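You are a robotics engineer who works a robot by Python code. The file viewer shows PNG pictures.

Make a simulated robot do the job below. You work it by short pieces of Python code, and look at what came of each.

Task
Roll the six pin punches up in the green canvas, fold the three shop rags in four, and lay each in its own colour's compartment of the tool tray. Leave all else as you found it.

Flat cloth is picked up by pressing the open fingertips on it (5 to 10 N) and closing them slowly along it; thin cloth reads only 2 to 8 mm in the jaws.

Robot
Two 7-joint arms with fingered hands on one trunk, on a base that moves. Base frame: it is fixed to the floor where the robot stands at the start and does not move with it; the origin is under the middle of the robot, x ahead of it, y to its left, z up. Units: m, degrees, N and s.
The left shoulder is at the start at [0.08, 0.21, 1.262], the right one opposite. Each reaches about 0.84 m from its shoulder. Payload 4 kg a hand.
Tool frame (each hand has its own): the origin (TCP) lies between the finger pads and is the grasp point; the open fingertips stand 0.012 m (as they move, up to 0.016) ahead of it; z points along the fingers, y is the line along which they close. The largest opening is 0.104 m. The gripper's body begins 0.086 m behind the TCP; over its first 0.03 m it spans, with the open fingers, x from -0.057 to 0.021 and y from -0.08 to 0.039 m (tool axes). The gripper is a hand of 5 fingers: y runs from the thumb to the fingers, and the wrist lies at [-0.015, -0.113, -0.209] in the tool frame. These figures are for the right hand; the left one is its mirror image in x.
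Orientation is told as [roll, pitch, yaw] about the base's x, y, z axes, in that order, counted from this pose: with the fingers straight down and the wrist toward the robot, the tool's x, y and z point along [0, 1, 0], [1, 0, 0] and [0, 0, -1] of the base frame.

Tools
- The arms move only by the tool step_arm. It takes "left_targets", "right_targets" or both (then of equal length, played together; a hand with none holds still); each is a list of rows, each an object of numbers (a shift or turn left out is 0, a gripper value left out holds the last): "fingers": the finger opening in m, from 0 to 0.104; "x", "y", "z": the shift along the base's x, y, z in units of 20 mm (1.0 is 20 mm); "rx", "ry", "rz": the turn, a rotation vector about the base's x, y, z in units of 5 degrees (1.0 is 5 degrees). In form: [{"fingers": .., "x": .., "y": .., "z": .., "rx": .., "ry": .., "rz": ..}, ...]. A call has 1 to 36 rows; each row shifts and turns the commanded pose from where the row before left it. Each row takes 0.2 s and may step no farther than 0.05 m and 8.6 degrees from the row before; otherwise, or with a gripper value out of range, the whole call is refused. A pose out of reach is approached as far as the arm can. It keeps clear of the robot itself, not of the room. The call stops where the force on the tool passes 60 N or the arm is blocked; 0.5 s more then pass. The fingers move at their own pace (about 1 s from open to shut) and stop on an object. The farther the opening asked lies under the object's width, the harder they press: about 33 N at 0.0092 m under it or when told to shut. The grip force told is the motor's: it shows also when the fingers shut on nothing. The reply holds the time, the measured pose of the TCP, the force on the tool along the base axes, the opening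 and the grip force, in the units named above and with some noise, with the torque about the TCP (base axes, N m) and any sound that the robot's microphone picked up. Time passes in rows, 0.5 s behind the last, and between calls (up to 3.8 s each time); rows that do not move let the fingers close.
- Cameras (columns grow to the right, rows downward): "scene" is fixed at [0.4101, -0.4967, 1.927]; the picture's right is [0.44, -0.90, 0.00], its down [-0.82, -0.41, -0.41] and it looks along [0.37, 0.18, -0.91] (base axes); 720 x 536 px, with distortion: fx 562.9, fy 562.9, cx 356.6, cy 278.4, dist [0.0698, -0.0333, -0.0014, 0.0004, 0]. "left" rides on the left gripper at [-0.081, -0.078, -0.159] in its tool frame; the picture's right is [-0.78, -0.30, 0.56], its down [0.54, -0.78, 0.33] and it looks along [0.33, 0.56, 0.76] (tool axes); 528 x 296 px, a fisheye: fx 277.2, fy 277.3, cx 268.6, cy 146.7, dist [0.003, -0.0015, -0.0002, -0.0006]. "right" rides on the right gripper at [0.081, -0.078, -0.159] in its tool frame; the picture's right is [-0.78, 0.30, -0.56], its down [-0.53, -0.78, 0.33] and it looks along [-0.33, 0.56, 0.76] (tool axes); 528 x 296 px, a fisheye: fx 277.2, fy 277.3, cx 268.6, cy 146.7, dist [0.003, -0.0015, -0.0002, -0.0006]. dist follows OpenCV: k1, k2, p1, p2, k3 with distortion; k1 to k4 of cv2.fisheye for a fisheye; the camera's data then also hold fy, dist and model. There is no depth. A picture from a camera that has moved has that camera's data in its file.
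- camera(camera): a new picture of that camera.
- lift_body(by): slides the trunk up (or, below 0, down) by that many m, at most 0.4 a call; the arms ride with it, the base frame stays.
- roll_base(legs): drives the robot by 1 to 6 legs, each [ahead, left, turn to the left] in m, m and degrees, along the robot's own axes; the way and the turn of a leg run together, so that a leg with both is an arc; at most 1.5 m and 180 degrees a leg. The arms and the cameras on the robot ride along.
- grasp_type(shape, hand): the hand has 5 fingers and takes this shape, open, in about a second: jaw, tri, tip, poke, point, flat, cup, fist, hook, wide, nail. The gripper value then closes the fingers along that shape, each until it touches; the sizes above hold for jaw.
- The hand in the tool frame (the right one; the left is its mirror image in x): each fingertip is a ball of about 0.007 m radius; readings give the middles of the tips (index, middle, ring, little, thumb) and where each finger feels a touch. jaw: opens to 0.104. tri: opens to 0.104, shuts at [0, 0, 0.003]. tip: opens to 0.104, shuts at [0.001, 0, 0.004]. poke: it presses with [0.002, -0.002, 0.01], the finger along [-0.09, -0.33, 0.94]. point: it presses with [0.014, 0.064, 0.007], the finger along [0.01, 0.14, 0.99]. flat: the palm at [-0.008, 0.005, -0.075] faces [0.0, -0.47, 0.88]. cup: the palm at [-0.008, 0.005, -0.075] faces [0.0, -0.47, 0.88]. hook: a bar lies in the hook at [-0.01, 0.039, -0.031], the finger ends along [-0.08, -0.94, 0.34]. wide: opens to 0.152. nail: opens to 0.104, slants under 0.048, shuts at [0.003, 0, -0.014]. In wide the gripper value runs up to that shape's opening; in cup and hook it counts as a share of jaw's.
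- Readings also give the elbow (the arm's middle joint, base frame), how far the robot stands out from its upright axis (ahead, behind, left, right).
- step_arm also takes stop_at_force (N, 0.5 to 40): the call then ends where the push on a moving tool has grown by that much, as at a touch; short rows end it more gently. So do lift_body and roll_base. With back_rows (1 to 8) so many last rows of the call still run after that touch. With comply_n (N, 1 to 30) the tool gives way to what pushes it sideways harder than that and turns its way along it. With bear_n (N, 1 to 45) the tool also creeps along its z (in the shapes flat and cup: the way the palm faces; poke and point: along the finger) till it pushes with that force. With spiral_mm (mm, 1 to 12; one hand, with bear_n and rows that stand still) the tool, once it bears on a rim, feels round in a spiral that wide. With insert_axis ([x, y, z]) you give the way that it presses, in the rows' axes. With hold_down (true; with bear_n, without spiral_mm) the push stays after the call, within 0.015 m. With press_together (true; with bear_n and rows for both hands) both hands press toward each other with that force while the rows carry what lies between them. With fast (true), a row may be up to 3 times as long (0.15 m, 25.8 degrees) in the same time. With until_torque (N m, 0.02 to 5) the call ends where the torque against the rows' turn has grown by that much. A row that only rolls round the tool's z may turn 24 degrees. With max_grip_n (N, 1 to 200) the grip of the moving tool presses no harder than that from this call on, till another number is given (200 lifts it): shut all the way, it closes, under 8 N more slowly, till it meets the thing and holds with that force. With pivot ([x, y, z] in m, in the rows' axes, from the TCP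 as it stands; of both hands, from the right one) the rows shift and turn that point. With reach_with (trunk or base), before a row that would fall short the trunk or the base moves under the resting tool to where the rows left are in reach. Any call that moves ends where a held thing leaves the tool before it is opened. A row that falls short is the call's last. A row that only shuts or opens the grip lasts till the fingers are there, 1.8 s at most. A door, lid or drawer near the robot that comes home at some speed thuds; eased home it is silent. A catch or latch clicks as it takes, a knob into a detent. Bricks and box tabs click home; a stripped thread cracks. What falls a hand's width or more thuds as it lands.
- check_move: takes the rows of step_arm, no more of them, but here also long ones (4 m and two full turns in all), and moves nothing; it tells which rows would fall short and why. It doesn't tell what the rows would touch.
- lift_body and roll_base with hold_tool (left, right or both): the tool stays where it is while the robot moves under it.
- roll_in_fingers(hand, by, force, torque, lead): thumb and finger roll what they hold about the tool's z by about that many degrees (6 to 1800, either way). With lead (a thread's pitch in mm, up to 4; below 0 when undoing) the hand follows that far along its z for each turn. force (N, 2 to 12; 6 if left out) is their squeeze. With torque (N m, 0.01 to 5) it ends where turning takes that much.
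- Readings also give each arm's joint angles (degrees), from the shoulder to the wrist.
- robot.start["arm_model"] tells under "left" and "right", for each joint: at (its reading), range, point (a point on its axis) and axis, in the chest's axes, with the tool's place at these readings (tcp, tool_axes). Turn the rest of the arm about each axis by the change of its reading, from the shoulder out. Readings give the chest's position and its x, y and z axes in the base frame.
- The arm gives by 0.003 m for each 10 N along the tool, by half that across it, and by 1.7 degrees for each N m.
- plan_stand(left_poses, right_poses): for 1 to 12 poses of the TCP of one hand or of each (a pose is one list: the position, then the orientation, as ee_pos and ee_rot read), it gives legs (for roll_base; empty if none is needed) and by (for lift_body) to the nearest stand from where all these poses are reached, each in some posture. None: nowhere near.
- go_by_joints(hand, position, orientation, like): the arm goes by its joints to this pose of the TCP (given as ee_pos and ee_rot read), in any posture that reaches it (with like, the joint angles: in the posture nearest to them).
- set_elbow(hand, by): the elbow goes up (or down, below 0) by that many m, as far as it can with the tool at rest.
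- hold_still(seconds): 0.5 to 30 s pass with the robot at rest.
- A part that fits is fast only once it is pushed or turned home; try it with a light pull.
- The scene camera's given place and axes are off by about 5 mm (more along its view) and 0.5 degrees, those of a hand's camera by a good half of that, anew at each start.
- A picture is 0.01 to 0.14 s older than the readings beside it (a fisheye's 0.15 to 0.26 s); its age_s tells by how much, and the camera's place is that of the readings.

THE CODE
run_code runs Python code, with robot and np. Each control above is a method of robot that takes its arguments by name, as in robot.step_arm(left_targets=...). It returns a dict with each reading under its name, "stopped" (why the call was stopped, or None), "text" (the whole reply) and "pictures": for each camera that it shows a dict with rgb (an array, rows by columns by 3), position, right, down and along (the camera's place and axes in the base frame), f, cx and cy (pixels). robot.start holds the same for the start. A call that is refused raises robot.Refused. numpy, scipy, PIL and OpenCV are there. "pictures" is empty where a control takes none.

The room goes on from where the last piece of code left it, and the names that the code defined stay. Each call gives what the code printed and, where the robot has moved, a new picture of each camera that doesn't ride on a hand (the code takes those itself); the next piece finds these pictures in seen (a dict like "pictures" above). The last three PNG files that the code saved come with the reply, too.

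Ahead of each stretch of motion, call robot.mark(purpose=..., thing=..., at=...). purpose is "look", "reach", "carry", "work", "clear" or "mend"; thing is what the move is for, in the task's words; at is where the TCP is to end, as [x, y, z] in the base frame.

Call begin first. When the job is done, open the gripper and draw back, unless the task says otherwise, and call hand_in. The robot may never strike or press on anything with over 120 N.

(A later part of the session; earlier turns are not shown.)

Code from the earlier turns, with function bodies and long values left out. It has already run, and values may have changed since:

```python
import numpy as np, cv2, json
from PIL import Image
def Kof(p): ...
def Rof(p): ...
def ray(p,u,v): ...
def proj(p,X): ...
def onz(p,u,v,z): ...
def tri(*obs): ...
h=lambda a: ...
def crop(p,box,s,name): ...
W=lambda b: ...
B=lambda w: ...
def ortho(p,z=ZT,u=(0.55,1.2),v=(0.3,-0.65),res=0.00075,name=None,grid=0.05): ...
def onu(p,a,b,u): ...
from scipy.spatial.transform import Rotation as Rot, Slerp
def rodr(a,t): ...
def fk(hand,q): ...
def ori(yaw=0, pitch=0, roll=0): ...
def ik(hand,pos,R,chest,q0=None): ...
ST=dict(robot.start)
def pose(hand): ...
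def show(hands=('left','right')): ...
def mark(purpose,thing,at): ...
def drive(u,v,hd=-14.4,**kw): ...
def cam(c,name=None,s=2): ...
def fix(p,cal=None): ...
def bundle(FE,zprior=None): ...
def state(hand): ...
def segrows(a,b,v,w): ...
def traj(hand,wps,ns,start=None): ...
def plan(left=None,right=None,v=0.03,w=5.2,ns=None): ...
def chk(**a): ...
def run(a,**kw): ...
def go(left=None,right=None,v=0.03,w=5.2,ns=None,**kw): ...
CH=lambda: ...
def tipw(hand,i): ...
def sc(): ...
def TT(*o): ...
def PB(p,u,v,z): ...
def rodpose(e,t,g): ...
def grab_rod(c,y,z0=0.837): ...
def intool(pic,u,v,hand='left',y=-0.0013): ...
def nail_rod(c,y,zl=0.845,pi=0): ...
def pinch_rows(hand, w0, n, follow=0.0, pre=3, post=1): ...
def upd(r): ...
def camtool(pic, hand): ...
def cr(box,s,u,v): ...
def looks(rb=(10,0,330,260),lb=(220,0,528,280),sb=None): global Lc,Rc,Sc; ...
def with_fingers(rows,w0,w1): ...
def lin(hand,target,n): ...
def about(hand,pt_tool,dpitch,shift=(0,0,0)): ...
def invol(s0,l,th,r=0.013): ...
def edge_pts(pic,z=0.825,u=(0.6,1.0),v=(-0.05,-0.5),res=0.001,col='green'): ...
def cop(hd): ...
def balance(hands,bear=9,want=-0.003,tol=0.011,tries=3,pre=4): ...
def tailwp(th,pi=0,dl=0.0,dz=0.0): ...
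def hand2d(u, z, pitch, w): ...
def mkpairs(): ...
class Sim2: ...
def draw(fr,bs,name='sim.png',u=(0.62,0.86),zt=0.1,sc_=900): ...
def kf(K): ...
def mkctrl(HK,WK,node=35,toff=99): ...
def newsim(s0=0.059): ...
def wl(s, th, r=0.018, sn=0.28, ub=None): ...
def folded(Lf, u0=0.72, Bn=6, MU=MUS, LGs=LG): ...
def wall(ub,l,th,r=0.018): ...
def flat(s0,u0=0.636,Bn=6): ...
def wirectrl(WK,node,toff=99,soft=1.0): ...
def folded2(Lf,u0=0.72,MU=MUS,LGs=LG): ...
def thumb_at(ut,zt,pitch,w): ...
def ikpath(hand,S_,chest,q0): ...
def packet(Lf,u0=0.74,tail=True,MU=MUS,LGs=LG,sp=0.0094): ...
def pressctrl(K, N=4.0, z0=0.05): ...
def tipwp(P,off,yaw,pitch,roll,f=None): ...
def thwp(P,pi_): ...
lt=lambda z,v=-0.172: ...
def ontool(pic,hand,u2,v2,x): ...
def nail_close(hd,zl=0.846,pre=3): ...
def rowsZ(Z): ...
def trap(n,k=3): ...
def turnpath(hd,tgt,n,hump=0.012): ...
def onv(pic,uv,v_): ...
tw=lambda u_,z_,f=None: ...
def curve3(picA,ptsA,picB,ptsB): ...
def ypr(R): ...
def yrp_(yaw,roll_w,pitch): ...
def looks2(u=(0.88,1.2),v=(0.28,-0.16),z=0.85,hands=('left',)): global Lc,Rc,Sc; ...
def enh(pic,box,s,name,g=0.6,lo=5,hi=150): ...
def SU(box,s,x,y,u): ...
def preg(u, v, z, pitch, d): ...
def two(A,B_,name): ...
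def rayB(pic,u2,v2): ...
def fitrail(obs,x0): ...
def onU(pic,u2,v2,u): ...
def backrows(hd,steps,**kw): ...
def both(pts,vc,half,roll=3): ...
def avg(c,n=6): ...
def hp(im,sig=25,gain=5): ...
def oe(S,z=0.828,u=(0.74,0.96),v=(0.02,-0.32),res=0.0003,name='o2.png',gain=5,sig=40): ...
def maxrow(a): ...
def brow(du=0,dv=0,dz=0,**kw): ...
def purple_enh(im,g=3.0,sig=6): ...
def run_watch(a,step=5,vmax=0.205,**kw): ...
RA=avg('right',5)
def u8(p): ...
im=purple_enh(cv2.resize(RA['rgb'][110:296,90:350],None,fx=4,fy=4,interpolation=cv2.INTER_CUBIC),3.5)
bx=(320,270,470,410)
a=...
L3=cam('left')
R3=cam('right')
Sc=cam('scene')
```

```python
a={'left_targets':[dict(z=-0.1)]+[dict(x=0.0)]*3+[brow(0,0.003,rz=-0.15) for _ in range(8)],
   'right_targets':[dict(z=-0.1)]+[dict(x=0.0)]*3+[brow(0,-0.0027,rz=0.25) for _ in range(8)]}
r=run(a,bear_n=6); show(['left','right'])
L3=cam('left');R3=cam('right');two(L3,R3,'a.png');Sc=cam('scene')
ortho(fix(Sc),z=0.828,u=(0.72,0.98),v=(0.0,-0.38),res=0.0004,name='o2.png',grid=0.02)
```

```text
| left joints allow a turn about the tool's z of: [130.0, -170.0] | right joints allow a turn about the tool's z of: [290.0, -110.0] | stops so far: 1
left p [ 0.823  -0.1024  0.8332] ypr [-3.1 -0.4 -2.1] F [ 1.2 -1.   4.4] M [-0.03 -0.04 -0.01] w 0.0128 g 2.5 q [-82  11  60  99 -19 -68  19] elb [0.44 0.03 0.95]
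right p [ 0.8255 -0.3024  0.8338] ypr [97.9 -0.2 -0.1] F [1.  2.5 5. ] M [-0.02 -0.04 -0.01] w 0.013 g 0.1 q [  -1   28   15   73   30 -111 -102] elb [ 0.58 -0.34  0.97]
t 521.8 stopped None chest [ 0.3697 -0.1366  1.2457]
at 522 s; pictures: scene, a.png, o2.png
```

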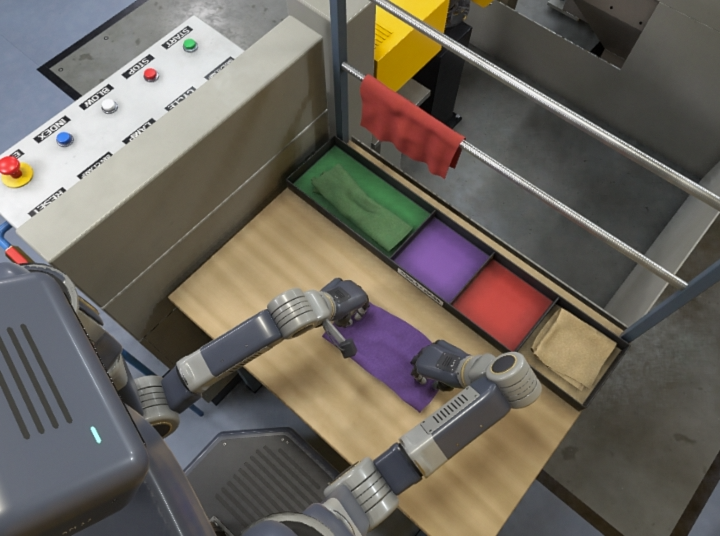

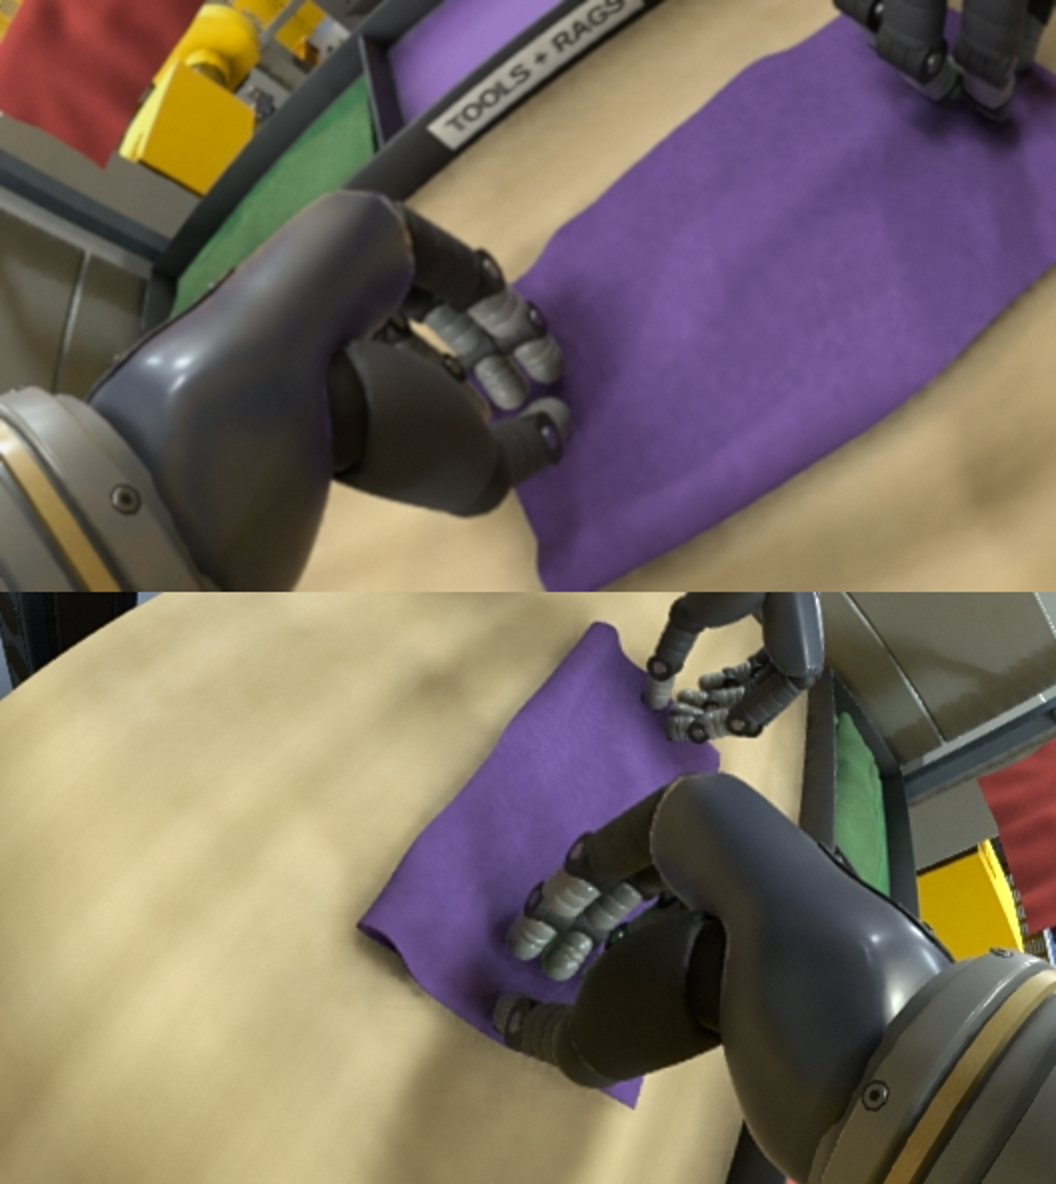

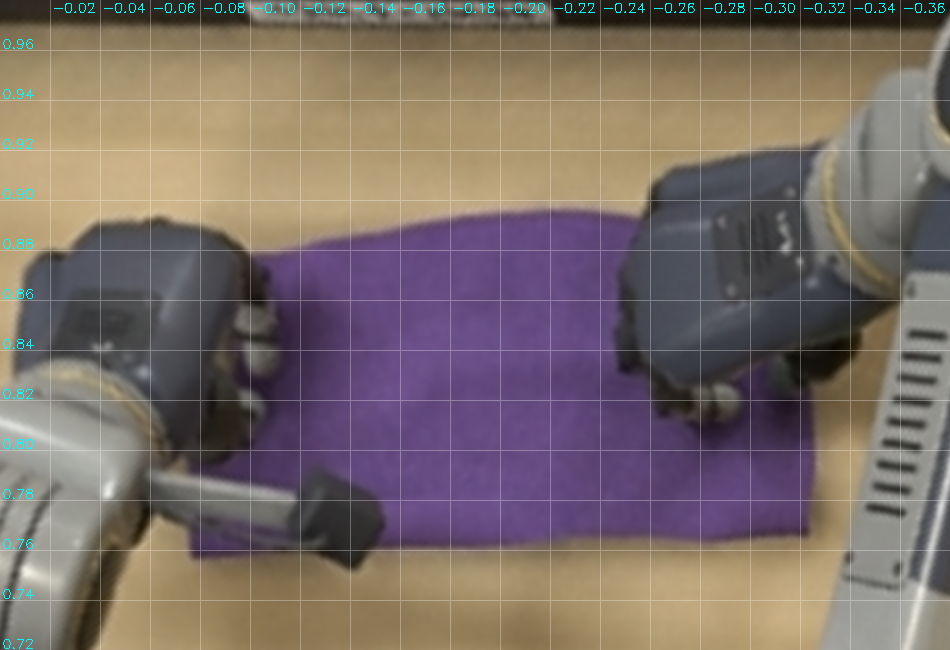

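```python
mark('reach','purple shop rag: middle of the halved strip',(0.818,-0.201,0.834))
run({'left_targets':[dict(z=0.4),dict(z=0.4)],'right_targets':[dict(z=0.4),dict(z=0.4)]})
a=plan(left=[(0.825,-0.06,0.875,-5,-5,-1,0.036),(0.83,-0.005,0.89,-10,-10,0),(0.83,-0.005,0.89,-10,-10,0)],
       right=[(0.822,-0.255,0.862,95,0,0,0.098),(0.818,-0.202,0.85,92,0,0),(0.818,-0.201,0.835,92,0,0)],ns=[4,4,3])
print(maxrow(a));chk(**a)
ok=run_watch(a,4); show(['left','right'])
mark('work','purple shop rag: gather an arch across the middle',(0.818,-0.201,0.832))
ok=balance(['right'],bear=9,want=-0.004,tol=0.02); print(ok)
rows=[dict(fingers=float(w)) for w in (0.094,0.09,0.086,0.082,0.078)]
r=run({'right_targets':rows},bear_n=9,max_grip_n=22); show(['right']);print(cop('right'))
print(ST['right_fingertips'],ST.get('right_touch'))
L3=cam('left');R3=cam('right');two(L3,R3,'a.png');Sc=cam('scene')
ortho(fix(Sc),z=0.828,u=(0.72,0.98),v=(0.0,-0.38),res=0.0004,name='o2.png',grid=0.02)
```

```text
| left joints allow a turn about the tool's z of: [120.0, -170.0] | right joints allow a turn about the tool's z of: [290.0, -120.0] | stops so far: 1
(np.float64(18.9), np.float64(2.3))
11 rows: every row is in reach
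left fingertips at the last pose, as now bent (base frame): [[0.812, -0.224, 0.888], [0.819, -0.209, 0.888], [0.824, -0.193, 0.892], [0.831, -0.18, 0.905], [0.788, -0.207, 0.884]]
right fingertips at the last pose, as now bent (base frame): [[0.739, -0.383, 0.832], [0.756, -0.386, 0.832], [0.773, -0.389, 0.835], [0.788, -0.39, 0.848], [0.739, -0.41, 0.833]]
  | left joints allow a turn about the tool's z of: [90.0, -210.0] | right joints allow a turn about the tool's z of: [260.0, -130.0] | stops so far: 1
row 11 left elbow [0.422 0.104 0.947]
left p [ 0.8293 -0.008   0.8893] ypr [-9.7 -9.7 -0.2] F [ 0.1 -1.5  0.1] M [-0.   -0.02  0.  ] w 0.0365 g 0.0 q [-75  -5  62 114   1 -65   6] elb [0.42 0.1  0.95]
right p [ 0.8179 -0.199   0.836 ] ypr [92.3  0.  -0.5] F [-0.9  1.2  0. ] M [0. 0. 0.] w 0.0964 g 0.0 q [ -14   24   13   79   32 -100  -84] elb [ 0.55 -0.32  0.96]
t 525.6 stopped None chest [ 0.3706 -0.1372  1.2455]
  | left_mean force: [-0.03, 0.02, 0.18] | right_mean force: [-0.32, -0.69, 5.56] | right joints allow a turn about the tool's z of: [260.0, -130.0] | stops so far: 1
cop {'right': np.float64(0.0355)} {'right': array([ 0.8309, 92.1   , -0.7   ])} {'right': None}
  | right joints allow a turn about the tool's z of: [260.0, -130.0] | stops so far: 1
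cop {'right': np.float64(-0.0055)} {'right': array([ 0.8311, 92.    , -1.    ])} {'right': None}
True
  | left_mean force: [0.03, 0.0, 0.03] | right_mean force: [0.04, -0.67, 7.25] | right joints allow a turn about the tool's z of: [260.0, -130.0] | stops so far: 1
right p [ 0.8166 -0.2     0.832 ] ypr [92.  -1.1 -0.2] F [ 0.1 -1.   5.6] M [-0.22 -0.04 -0.01] w 0.0789 g 9.8 q [-14  23  13  78  34 -99 -84] elb [ 0.54 -0.32  0.96]
t 530.0 stopped None chest [ 0.3694 -0.1379  1.2464]
[-0.005  -0.0391]
[[0.0057, 0.0457, 0.0044], [-0.0102, 0.045, 0.0047], [-0.0283, 0.0429, 0.0002], [-0.0424, 0.0435, -0.0133], [0.0001, -0.0512, 0.002]] None
at 531 s; pictures: scene, a.png, o2.png
```

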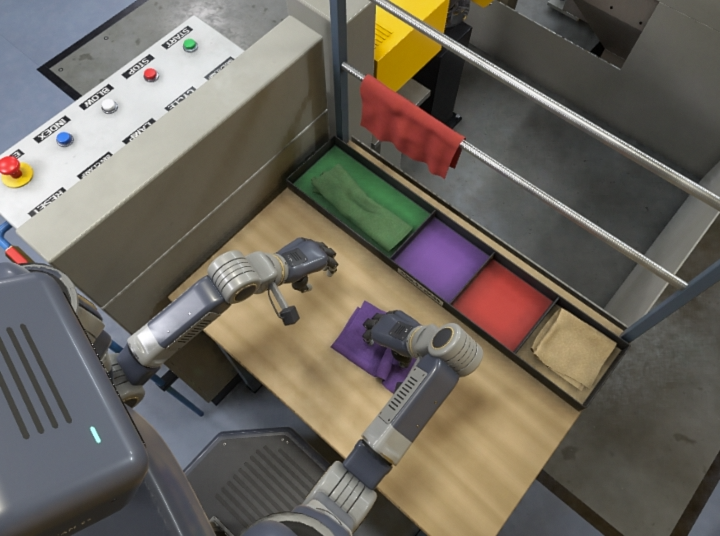

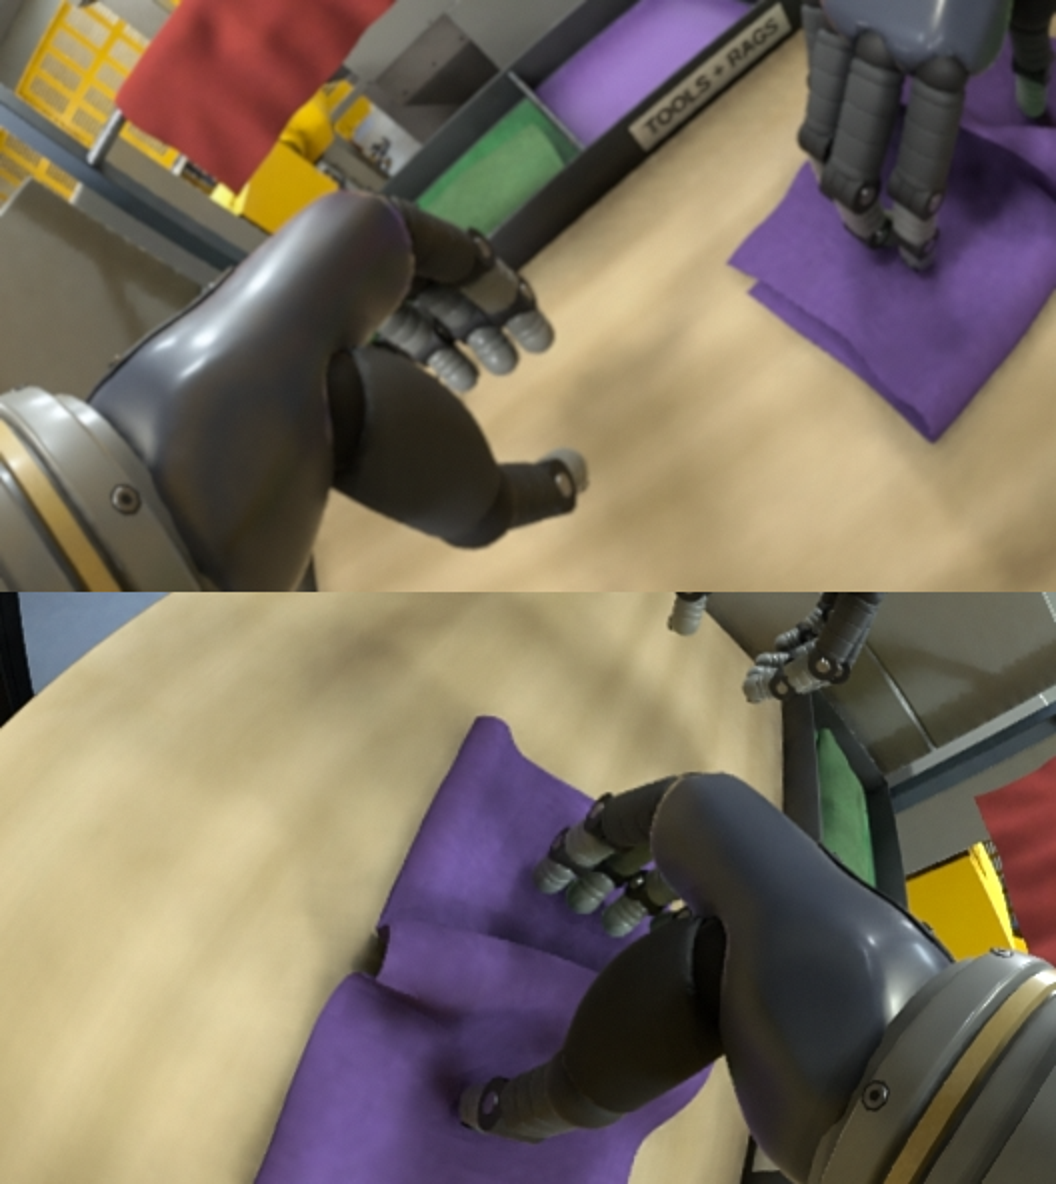

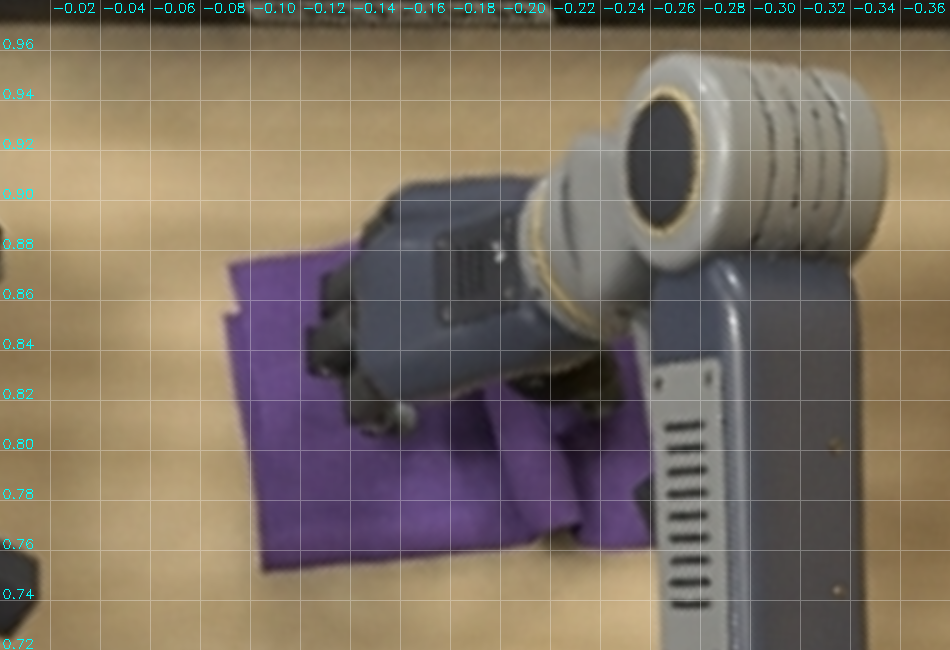

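```python
rows=[dict(z=0.45),brow(0.001,-0.003,0.001,fingers=0.06),brow(0.001,-0.004,0,fingers=0.044),dict(x=0.0)]
r=run({'right_targets':rows}); show(['right'])
L3=cam('left');R3=cam('right');two(L3,R3,'a.png');Sc=cam('scene')
ortho(fix(Sc),z=0.828,u=(0.72,0.98),v=(0.0,-0.38),res=0.0004,name='o2.png',grid=0.02)
ortho(fix(R3),z=0.828,u=(0.72,0.93),v=(-0.06,-0.34),res=0.0003,name='r.png',grid=0.02)
```

```text
| right joints allow a turn about the tool's z of: [260.0, -130.0] | stops so far: 1
right p [ 0.8196 -0.2074  0.8396] ypr [92.  -1.1 -0.1] F [-0.  -0.7  0.4] M [ 0.01 -0.04 -0.03] w 0.0423 g 0.0 q [ -13   24   13   79   34 -101  -84] elb [ 0.55 -0.32  0.96]
t 532.0 stopped None chest [ 0.3713 -0.1368  1.2463]
at 532 s; pictures: scene, a.png, o2.png, r.png
```

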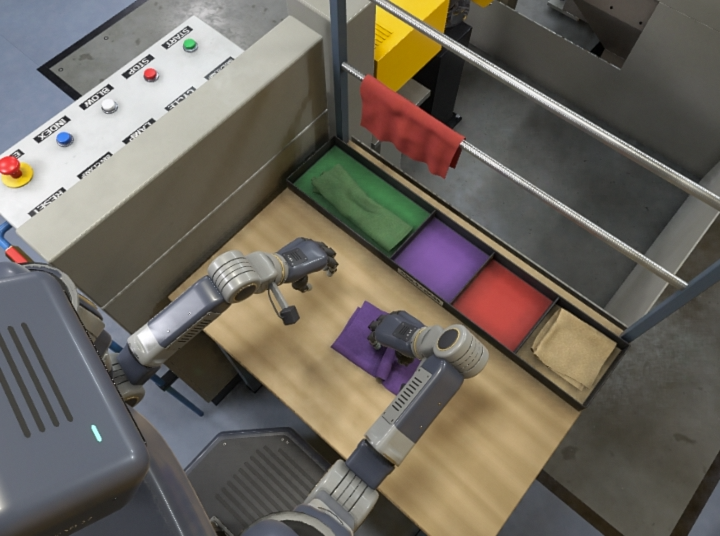

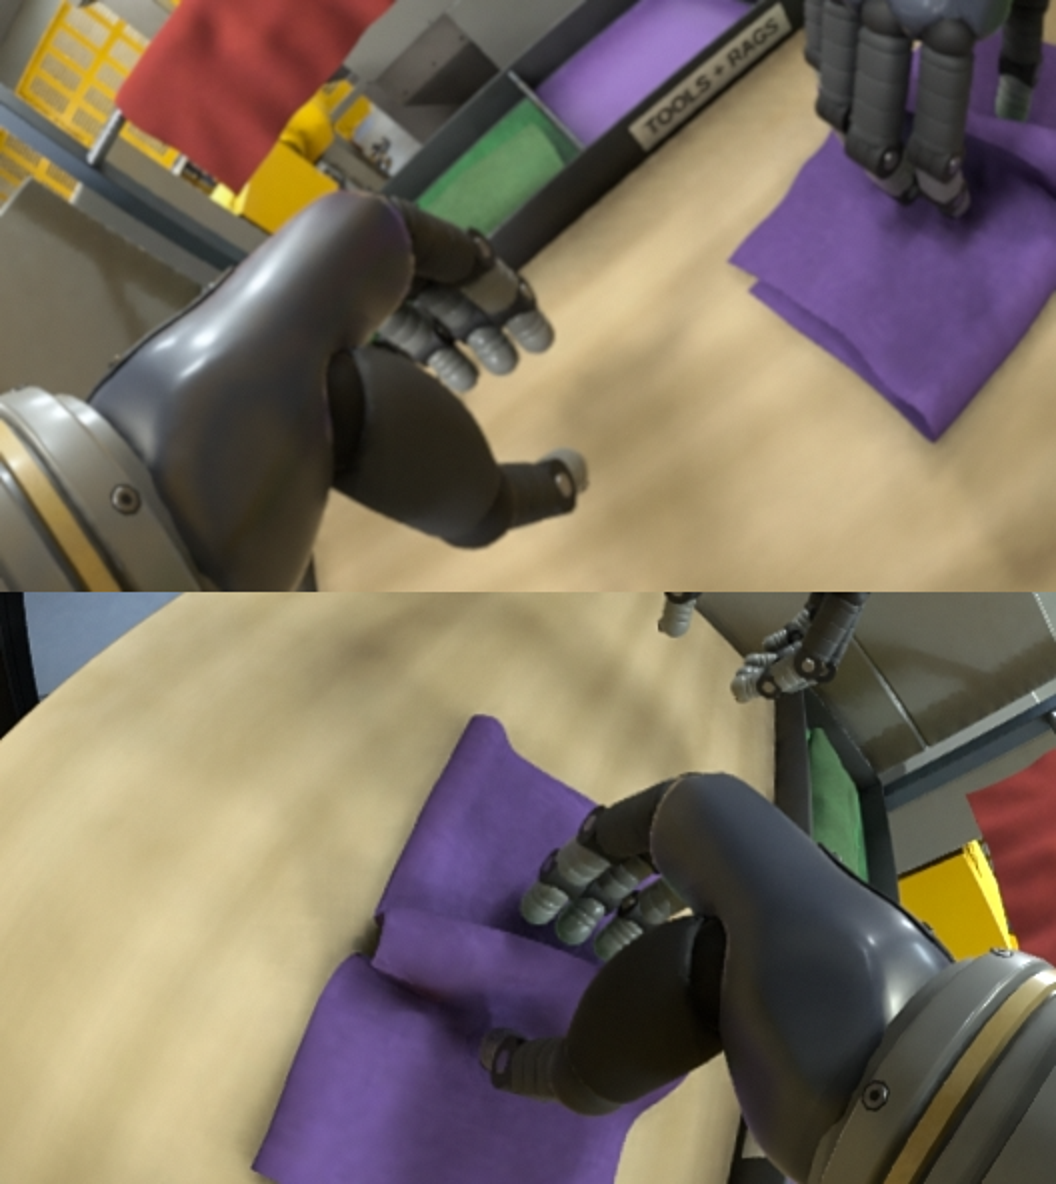

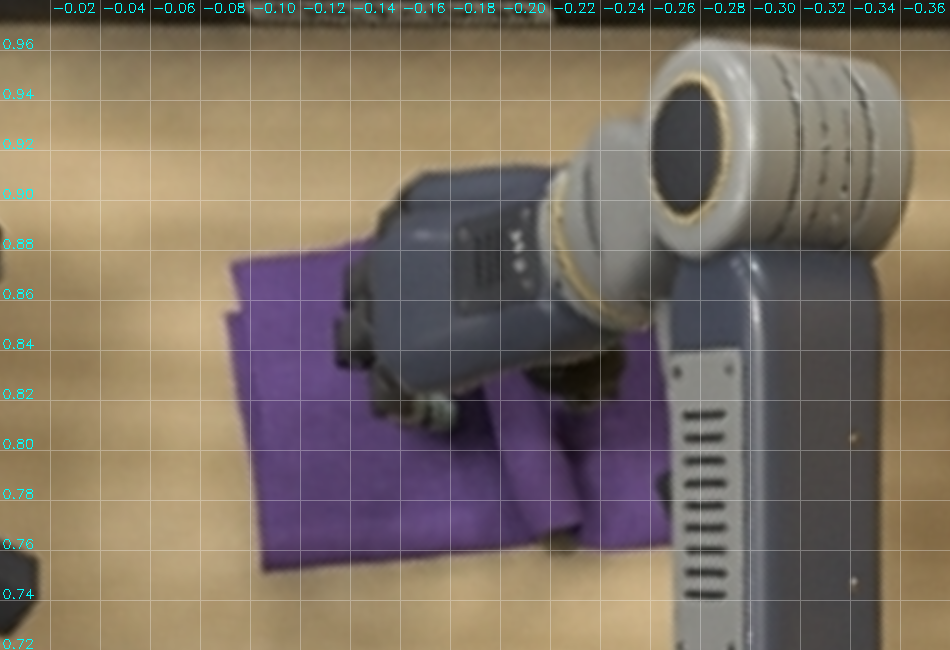

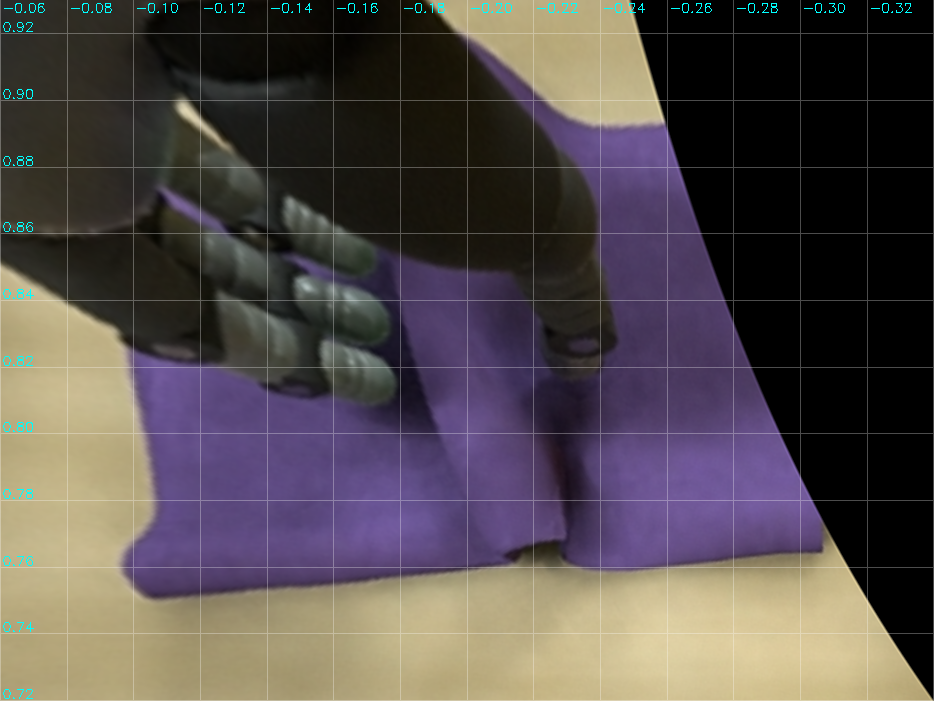

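```python
mark('work','purple shop rag: pinch the arch for the second fold',(0.82,-0.205,0.832))
run({'right_targets':[brow(0,0.0025,-0.003),brow(0,0,-0.0025)]})
ok=balance(['right'],bear=7,want=-0.008,tol=0.016,pre=3); print(ok)
p,R=pose('right');ax=W(R[:,0])
# sign of the turn that lowers the thumb
sgn=-1 if (Rot.from_rotvec(R[:,0]*0.05).apply(-R[:,1]))[2]>0 else 1
rows=[dict(fingers=float(w),rx=float(ax[0]*sgn*0.07),ry=float(ax[1]*sgn*0.07),rz=float(ax[2]*sgn*0.07)) for w in (0.036,0.03,0.024,0.018,0.012,0.006,0.0)]+[dict(x=0.0)]
r=run({'right_targets':rows},bear_n=7,max_grip_n=22); show(['right']);print(cop('right'))
print(ST['right_fingertips'],ST.get('right_touch'))
L3=cam('left');R3=cam('right');two(L3,R3,'a.png')
```

```text
| right joints allow a turn about the tool's z of: [260.0, -130.0] | stops so far: 1
  | left_mean force: [0.1, -0.27, -0.07] | right_mean force: [-0.21, 0.28, 6.22] | right joints allow a turn about the tool's z of: [260.0, -130.0] | stops so far: 1
cop {'right': np.float64(-0.0324)} {'right': array([ 0.833, 92.   , -0.9  ])} {'right': None}
  | right joints allow a turn about the tool's z of: [260.0, -130.0] | stops so far: 1
cop {'right': np.float64(-0.0117)} {'right': array([ 0.8337, 92.1   ,  0.1   ])} {'right': None}
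True
  | right joints allow a turn about the tool's z of: [260.0, -120.0] | stops so far: 1
right p [ 0.819  -0.2042  0.8325] ypr [92.1 -2.7 -0.2] F [-1.8 -0.2  7.5] M [ 0.03 -0.    0.01] w 0.012 g 22.1 q [ -12   24   13   77   35 -100  -86] elb [ 0.54 -0.32  0.96]
t 537.4 stopped None chest [ 0.3681 -0.1371  1.2464]
[-0.0004  0.0042]
[[0.0048, 0.0128, 0.0043], [-0.011, 0.0116, 0.0028], [-0.0276, 0.0087, -0.0004], [-0.0431, 0.0101, -0.0119], [0.0019, -0.0024, -0.0008]] None
at 538 s; pictures: scene, a.png
```

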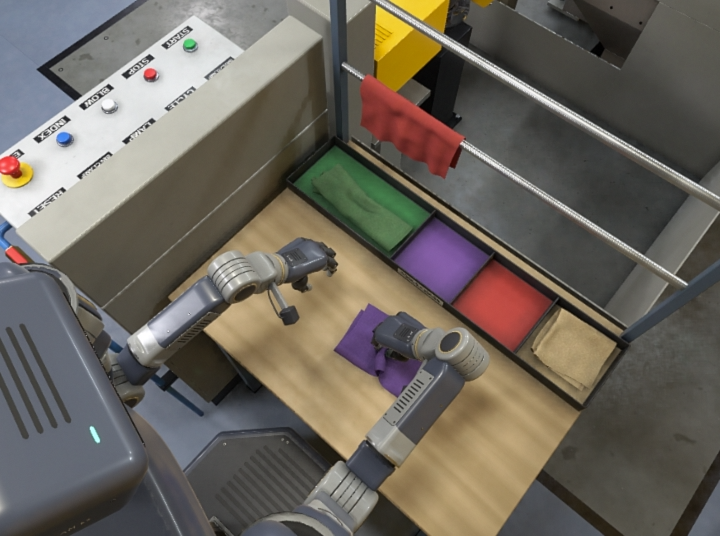

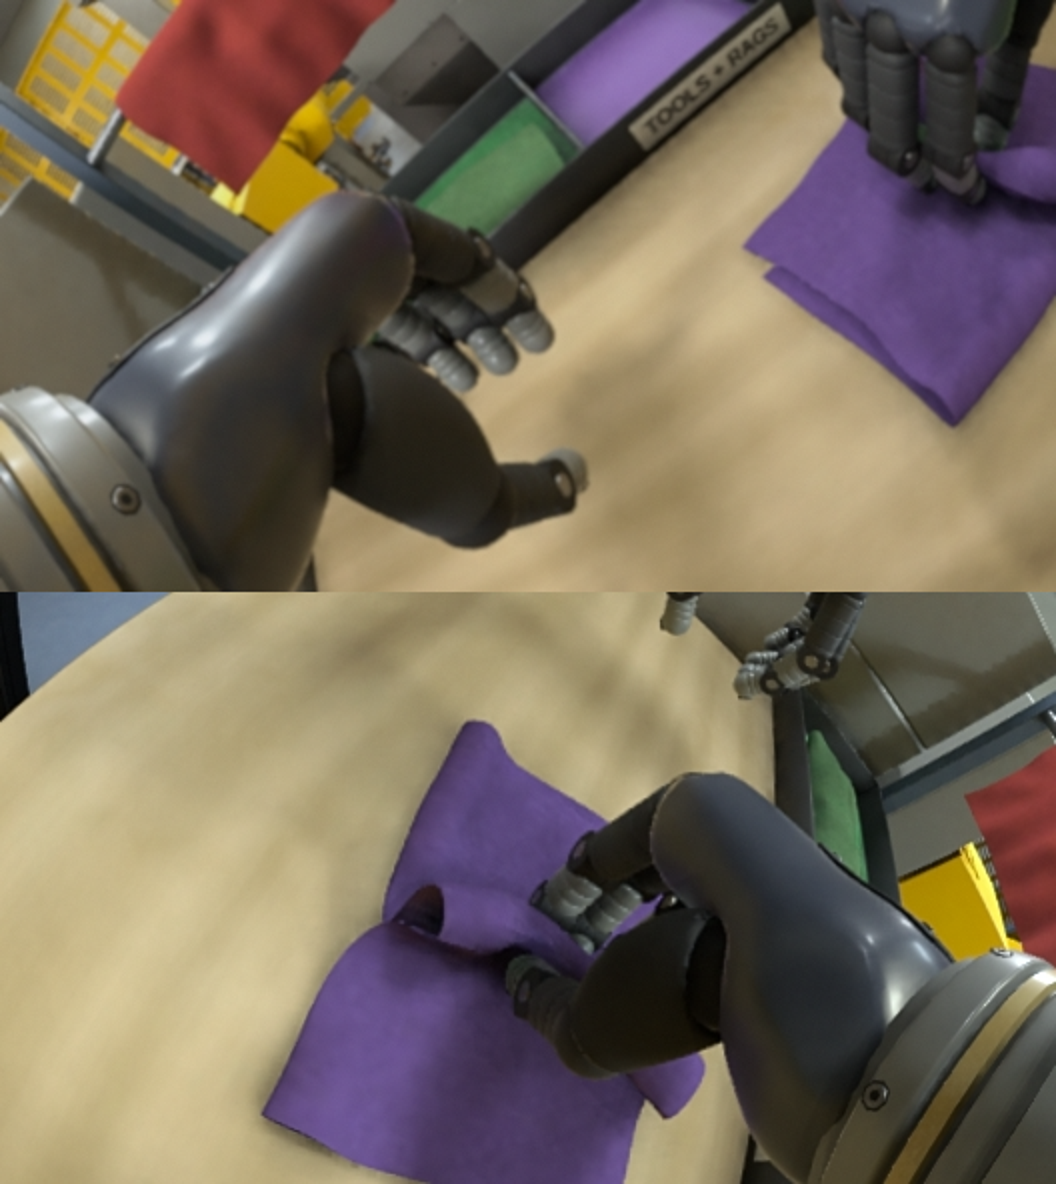

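```python
mark('carry','purple shop rag',(1.085,-0.148,0.85))
r=run({'right_targets':[dict(z=z) for z in (0.4,0.5,0.7,0.7,0.4)]}); show(['right'])
print(ST['right_fingertips'])
L3=cam('left');R3=cam('right');two(L3,R3,'a.png')
```

```text
| right joints allow a turn about the tool's z of: [270.0, -130.0] | stops so far: 1
right p [ 0.8216 -0.2034  0.8834] ypr [92.1 -2.6 -0.1] F [ 0.7  0.7 -0.5] M [0.   0.03 0.02] w 0.005 g 21.7 q [ -13   27   13   83   36 -107  -80] elb [ 0.56 -0.32  0.97]
t 539.1 stopped None chest [ 0.37   -0.1369  1.2456]
[[0.0038, 0.0128, 0.0051], [-0.0116, 0.01, 0.0036], [-0.0287, 0.0042, 0.0007], [-0.0421, 0.0069, -0.0116], [0.0018, -0.0014, -0.0004]]
at 539 s; pictures: scene, a.png
```

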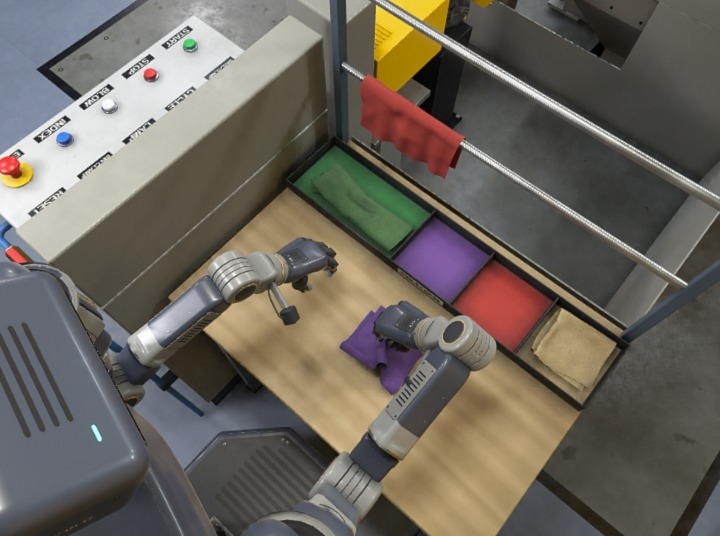

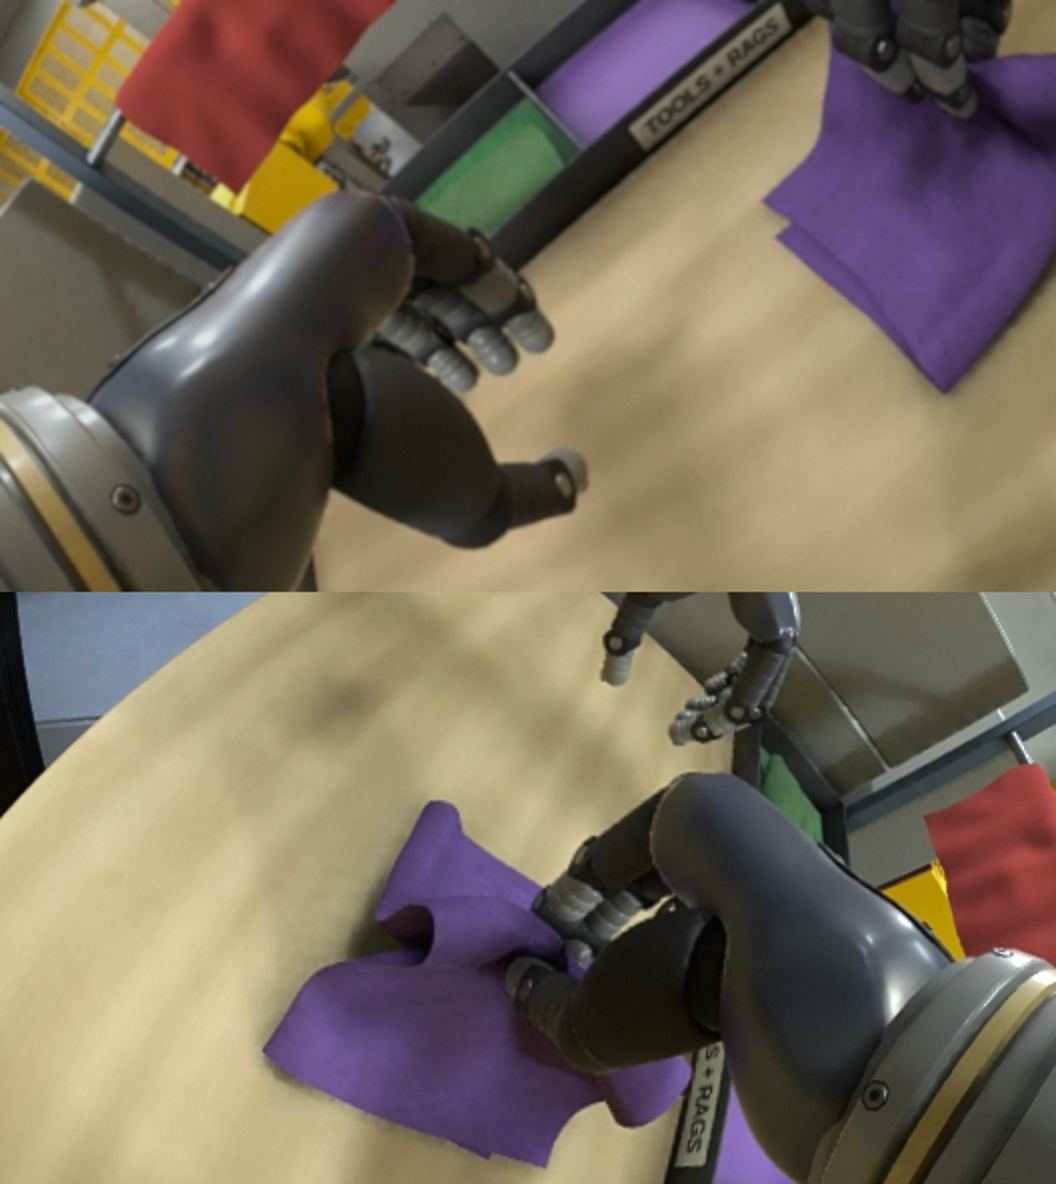

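```python
a=plan(right=[(0.826,-0.203,0.94,84,-9,0),(0.84,-0.195,0.962,42,-10,0),(0.865,-0.17,0.962,0,-10,0)],left=[(0.832,0.01,0.92,-10,-12,0),(0.84,0.05,0.96,-12,-14,0),(0.85,0.075,0.975,-12,-16,0)],ns=[4,7,8])
print(maxrow(a));chk(**a); ok=run_watch(a,4); show(['left','right'])
L3=u8(avg('left',3));R3=u8(avg('right',3))
two(L3,R3,'a.png')
```

```text
(np.float64(19.2), np.float64(7.0))
19 rows: every row is in reach
left fingertips at the last pose, as now bent (base frame): [[0.862, -0.155, 0.977], [0.869, -0.14, 0.977], [0.876, -0.124, 0.981], [0.881, -0.111, 0.993], [0.82, -0.127, 0.964]]
right fingertips at the last pose, as now bent (base frame): [[0.807, -0.38, 0.959], [0.801, -0.393, 0.959], [0.79, -0.408, 0.961], [0.786, -0.422, 0.974], [0.792, -0.378, 0.961]]
  | left joints allow a turn about the tool's z of: [210.0, -140.0] | right joints allow a turn about the tool's z of: [170.0, -230.0] | stops so far: 1
row 19 left elbow [ 0.493 -0.009  0.965]
left p [0.8486 0.0751 0.9755] ypr [-12.4 -15.5   0.1] F [ 0.3  0.2 -0.3] M [ 0.03 -0.    0.05] w 0.0365 g 0.1 q [-49  19  70 120  13 -83 -36] elb [ 0.49 -0.01  0.97]
right p [ 0.8629 -0.1704  0.9611] ypr [ -0.1 -10.   -0.2] F [0.4 0.1 0.8] M [0.01 0.01 0.07] w 0.0041 g 21.8 q [-40  20  10 107 -24 -83  22] elb [ 0.5  -0.29  0.95]
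t 543.5 stopped None chest [ 0.3699 -0.1367  1.2459]
at 545 s; pictures: scene, a.png
```

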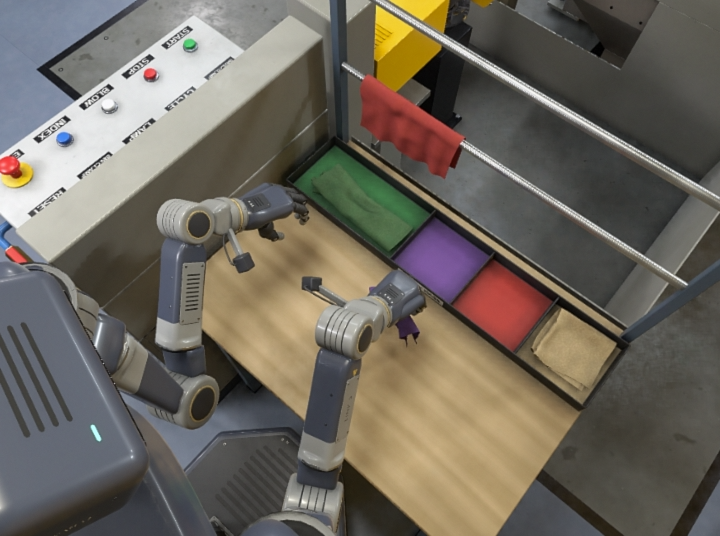

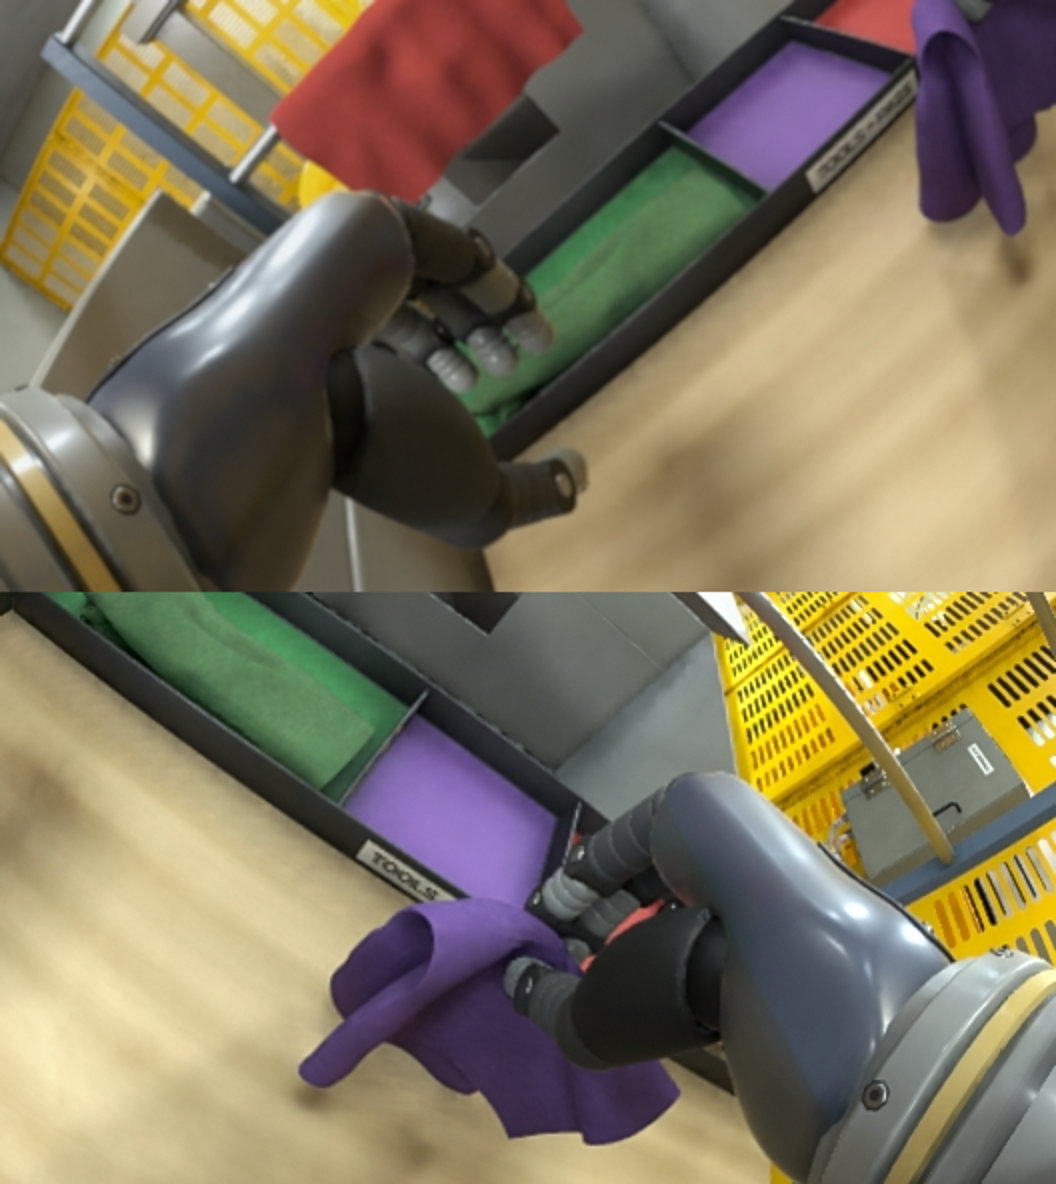

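```python
print('near L',TT((L3,1015,232),(R3,312,490)),'far L',TT((L3,940,220),(R3,335,400)),'top L',TT((L3,940,30),(R3,420,315)))
a=plan(right=[(0.915,-0.148,0.925,0,-10,0),(0.99,-0.145,0.898,0,-11,0),(1.04,-0.145,0.888,0,-12,0),(1.072,-0.145,0.870,0,-13,0),(1.086,-0.145,0.848,0,-13,0)],ns=[4,5,4,3,4])
print(maxrow(a));chk(**a)
r=run({'right_targets':a['right_targets'][:13]}); show(['right'])
R3=cam('right');L3=cam('left');two(L3,R3,'a.png')
```

```text
near L (array([ 0.8235, -0.1323,  0.866 ]), [0.0011, 0.0011]) far L (array([ 0.8793, -0.1293,  0.8384]), [0.0006, 0.0006]) top L (array([ 0.8455, -0.119 ,  0.9836]), [0.0025, 0.0025])
(np.float64(22.2), np.float64(0.4))
20 rows: every row is in reach
right fingertips at the last pose, as now bent (base frame): [[1.03, -0.409, 0.846], [1.023, -0.424, 0.846], [1.013, -0.439, 0.848], [1.007, -0.453, 0.861], [1.014, -0.409, 0.847]]
  | right joints allow a turn about the tool's z of: [60.0, -90.0] | stops so far: 1
right p [ 1.0406 -0.1448  0.8881] ypr [  0.1 -11.8   0.2] F [ 0.5  0.6 -0.3] M [ 0.   -0.02 -0.02] w 0.0041 g 21.7 q [-30  41  13  58 -26 -52  23] elb [ 0.6  -0.25  1.01]
t 547.7 stopped None chest [ 0.3717 -0.1354  1.2465]
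at 548 s; pictures: scene, a.png
```

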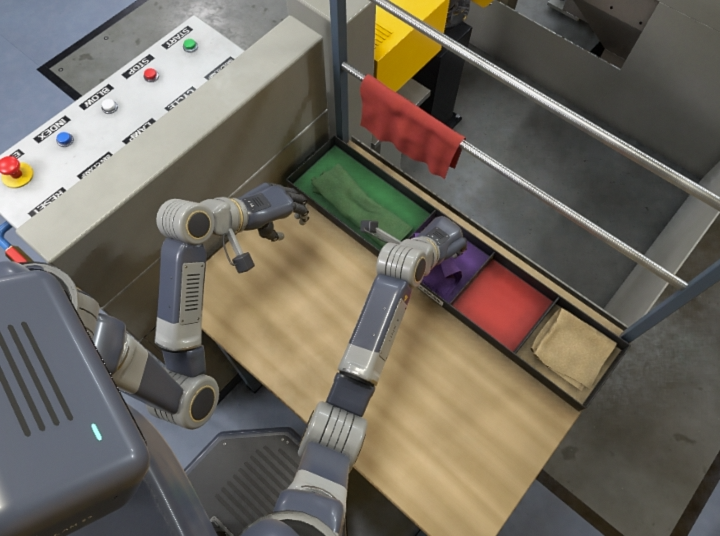

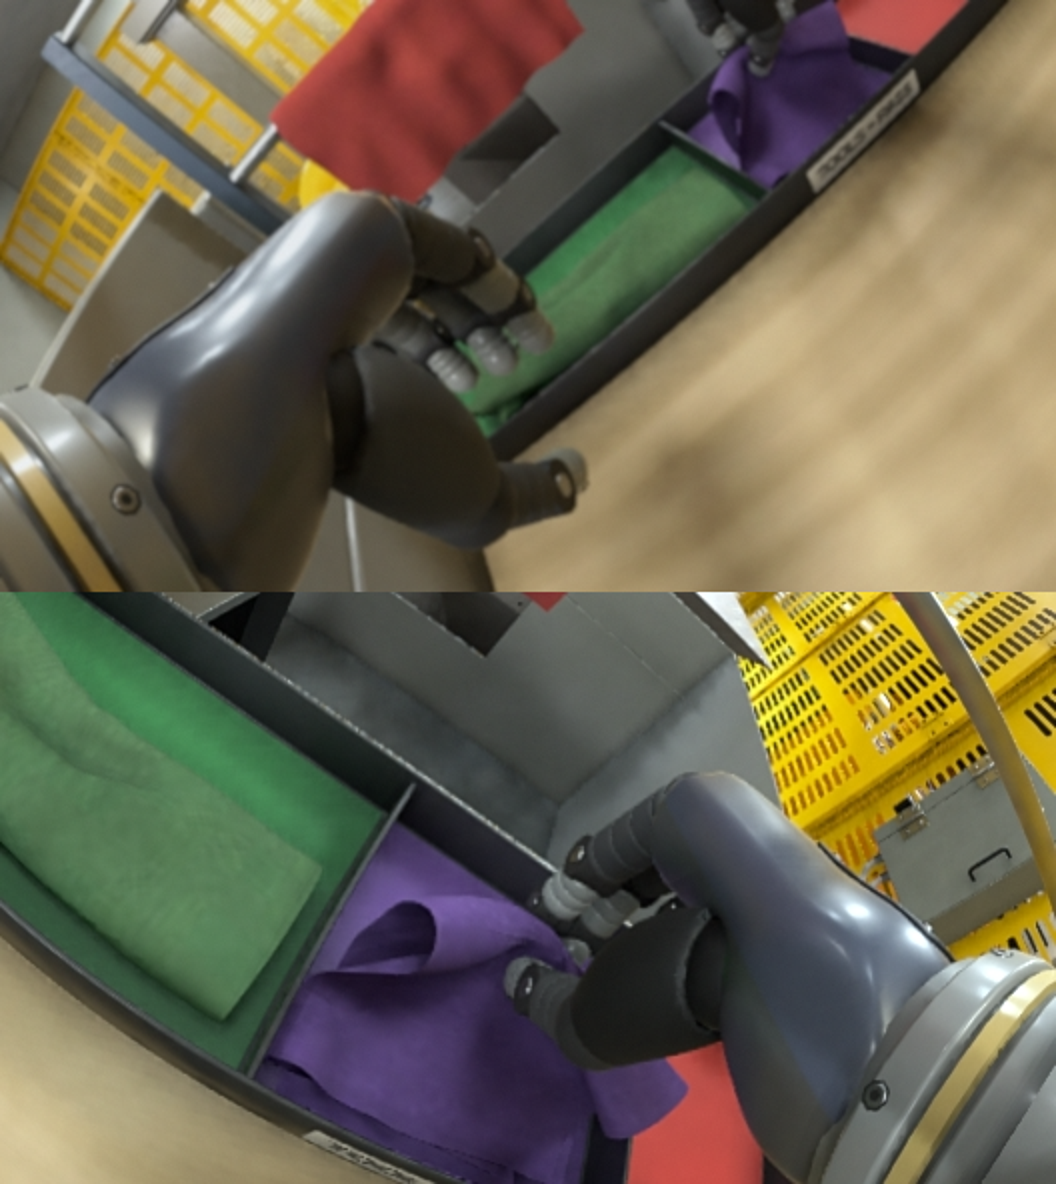

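```python
a=plan(right=[(1.068,-0.148,0.872,0,-12,0),(1.083,-0.149,0.848,0,-10,0)],ns=[3,4])
r=run(a,stop_at_force=6); show(['right'])
R3=cam('right');L3=cam('left');two(L3,R3,'a.png')
ortho(fix(R3),z=0.832,u=(0.95,1.15),v=(-0.04,-0.26),res=0.00025,name='o2.png',grid=0.02);Sc=cam('scene');crop(Sc,(380,195,510,315),7,'s.png')
```

```text
| right joints allow a turn about the tool's z of: [30.0, -60.0] | stops so far: 1
right p [ 1.0825 -0.1504  0.8473] ypr [  0.4 -10.4  -0.1] F [0.7 0.3 0.7] M [-0.01  0.06  0.02] w 0.0041 g 21.6 q [-25  50  12  36 -29 -40  27] elb [ 0.64 -0.25  1.04]
t 550.7 stopped None chest [ 0.3716 -0.1355  1.2465]
at 551 s; pictures: scene, a.png, o2.png, s.png
```

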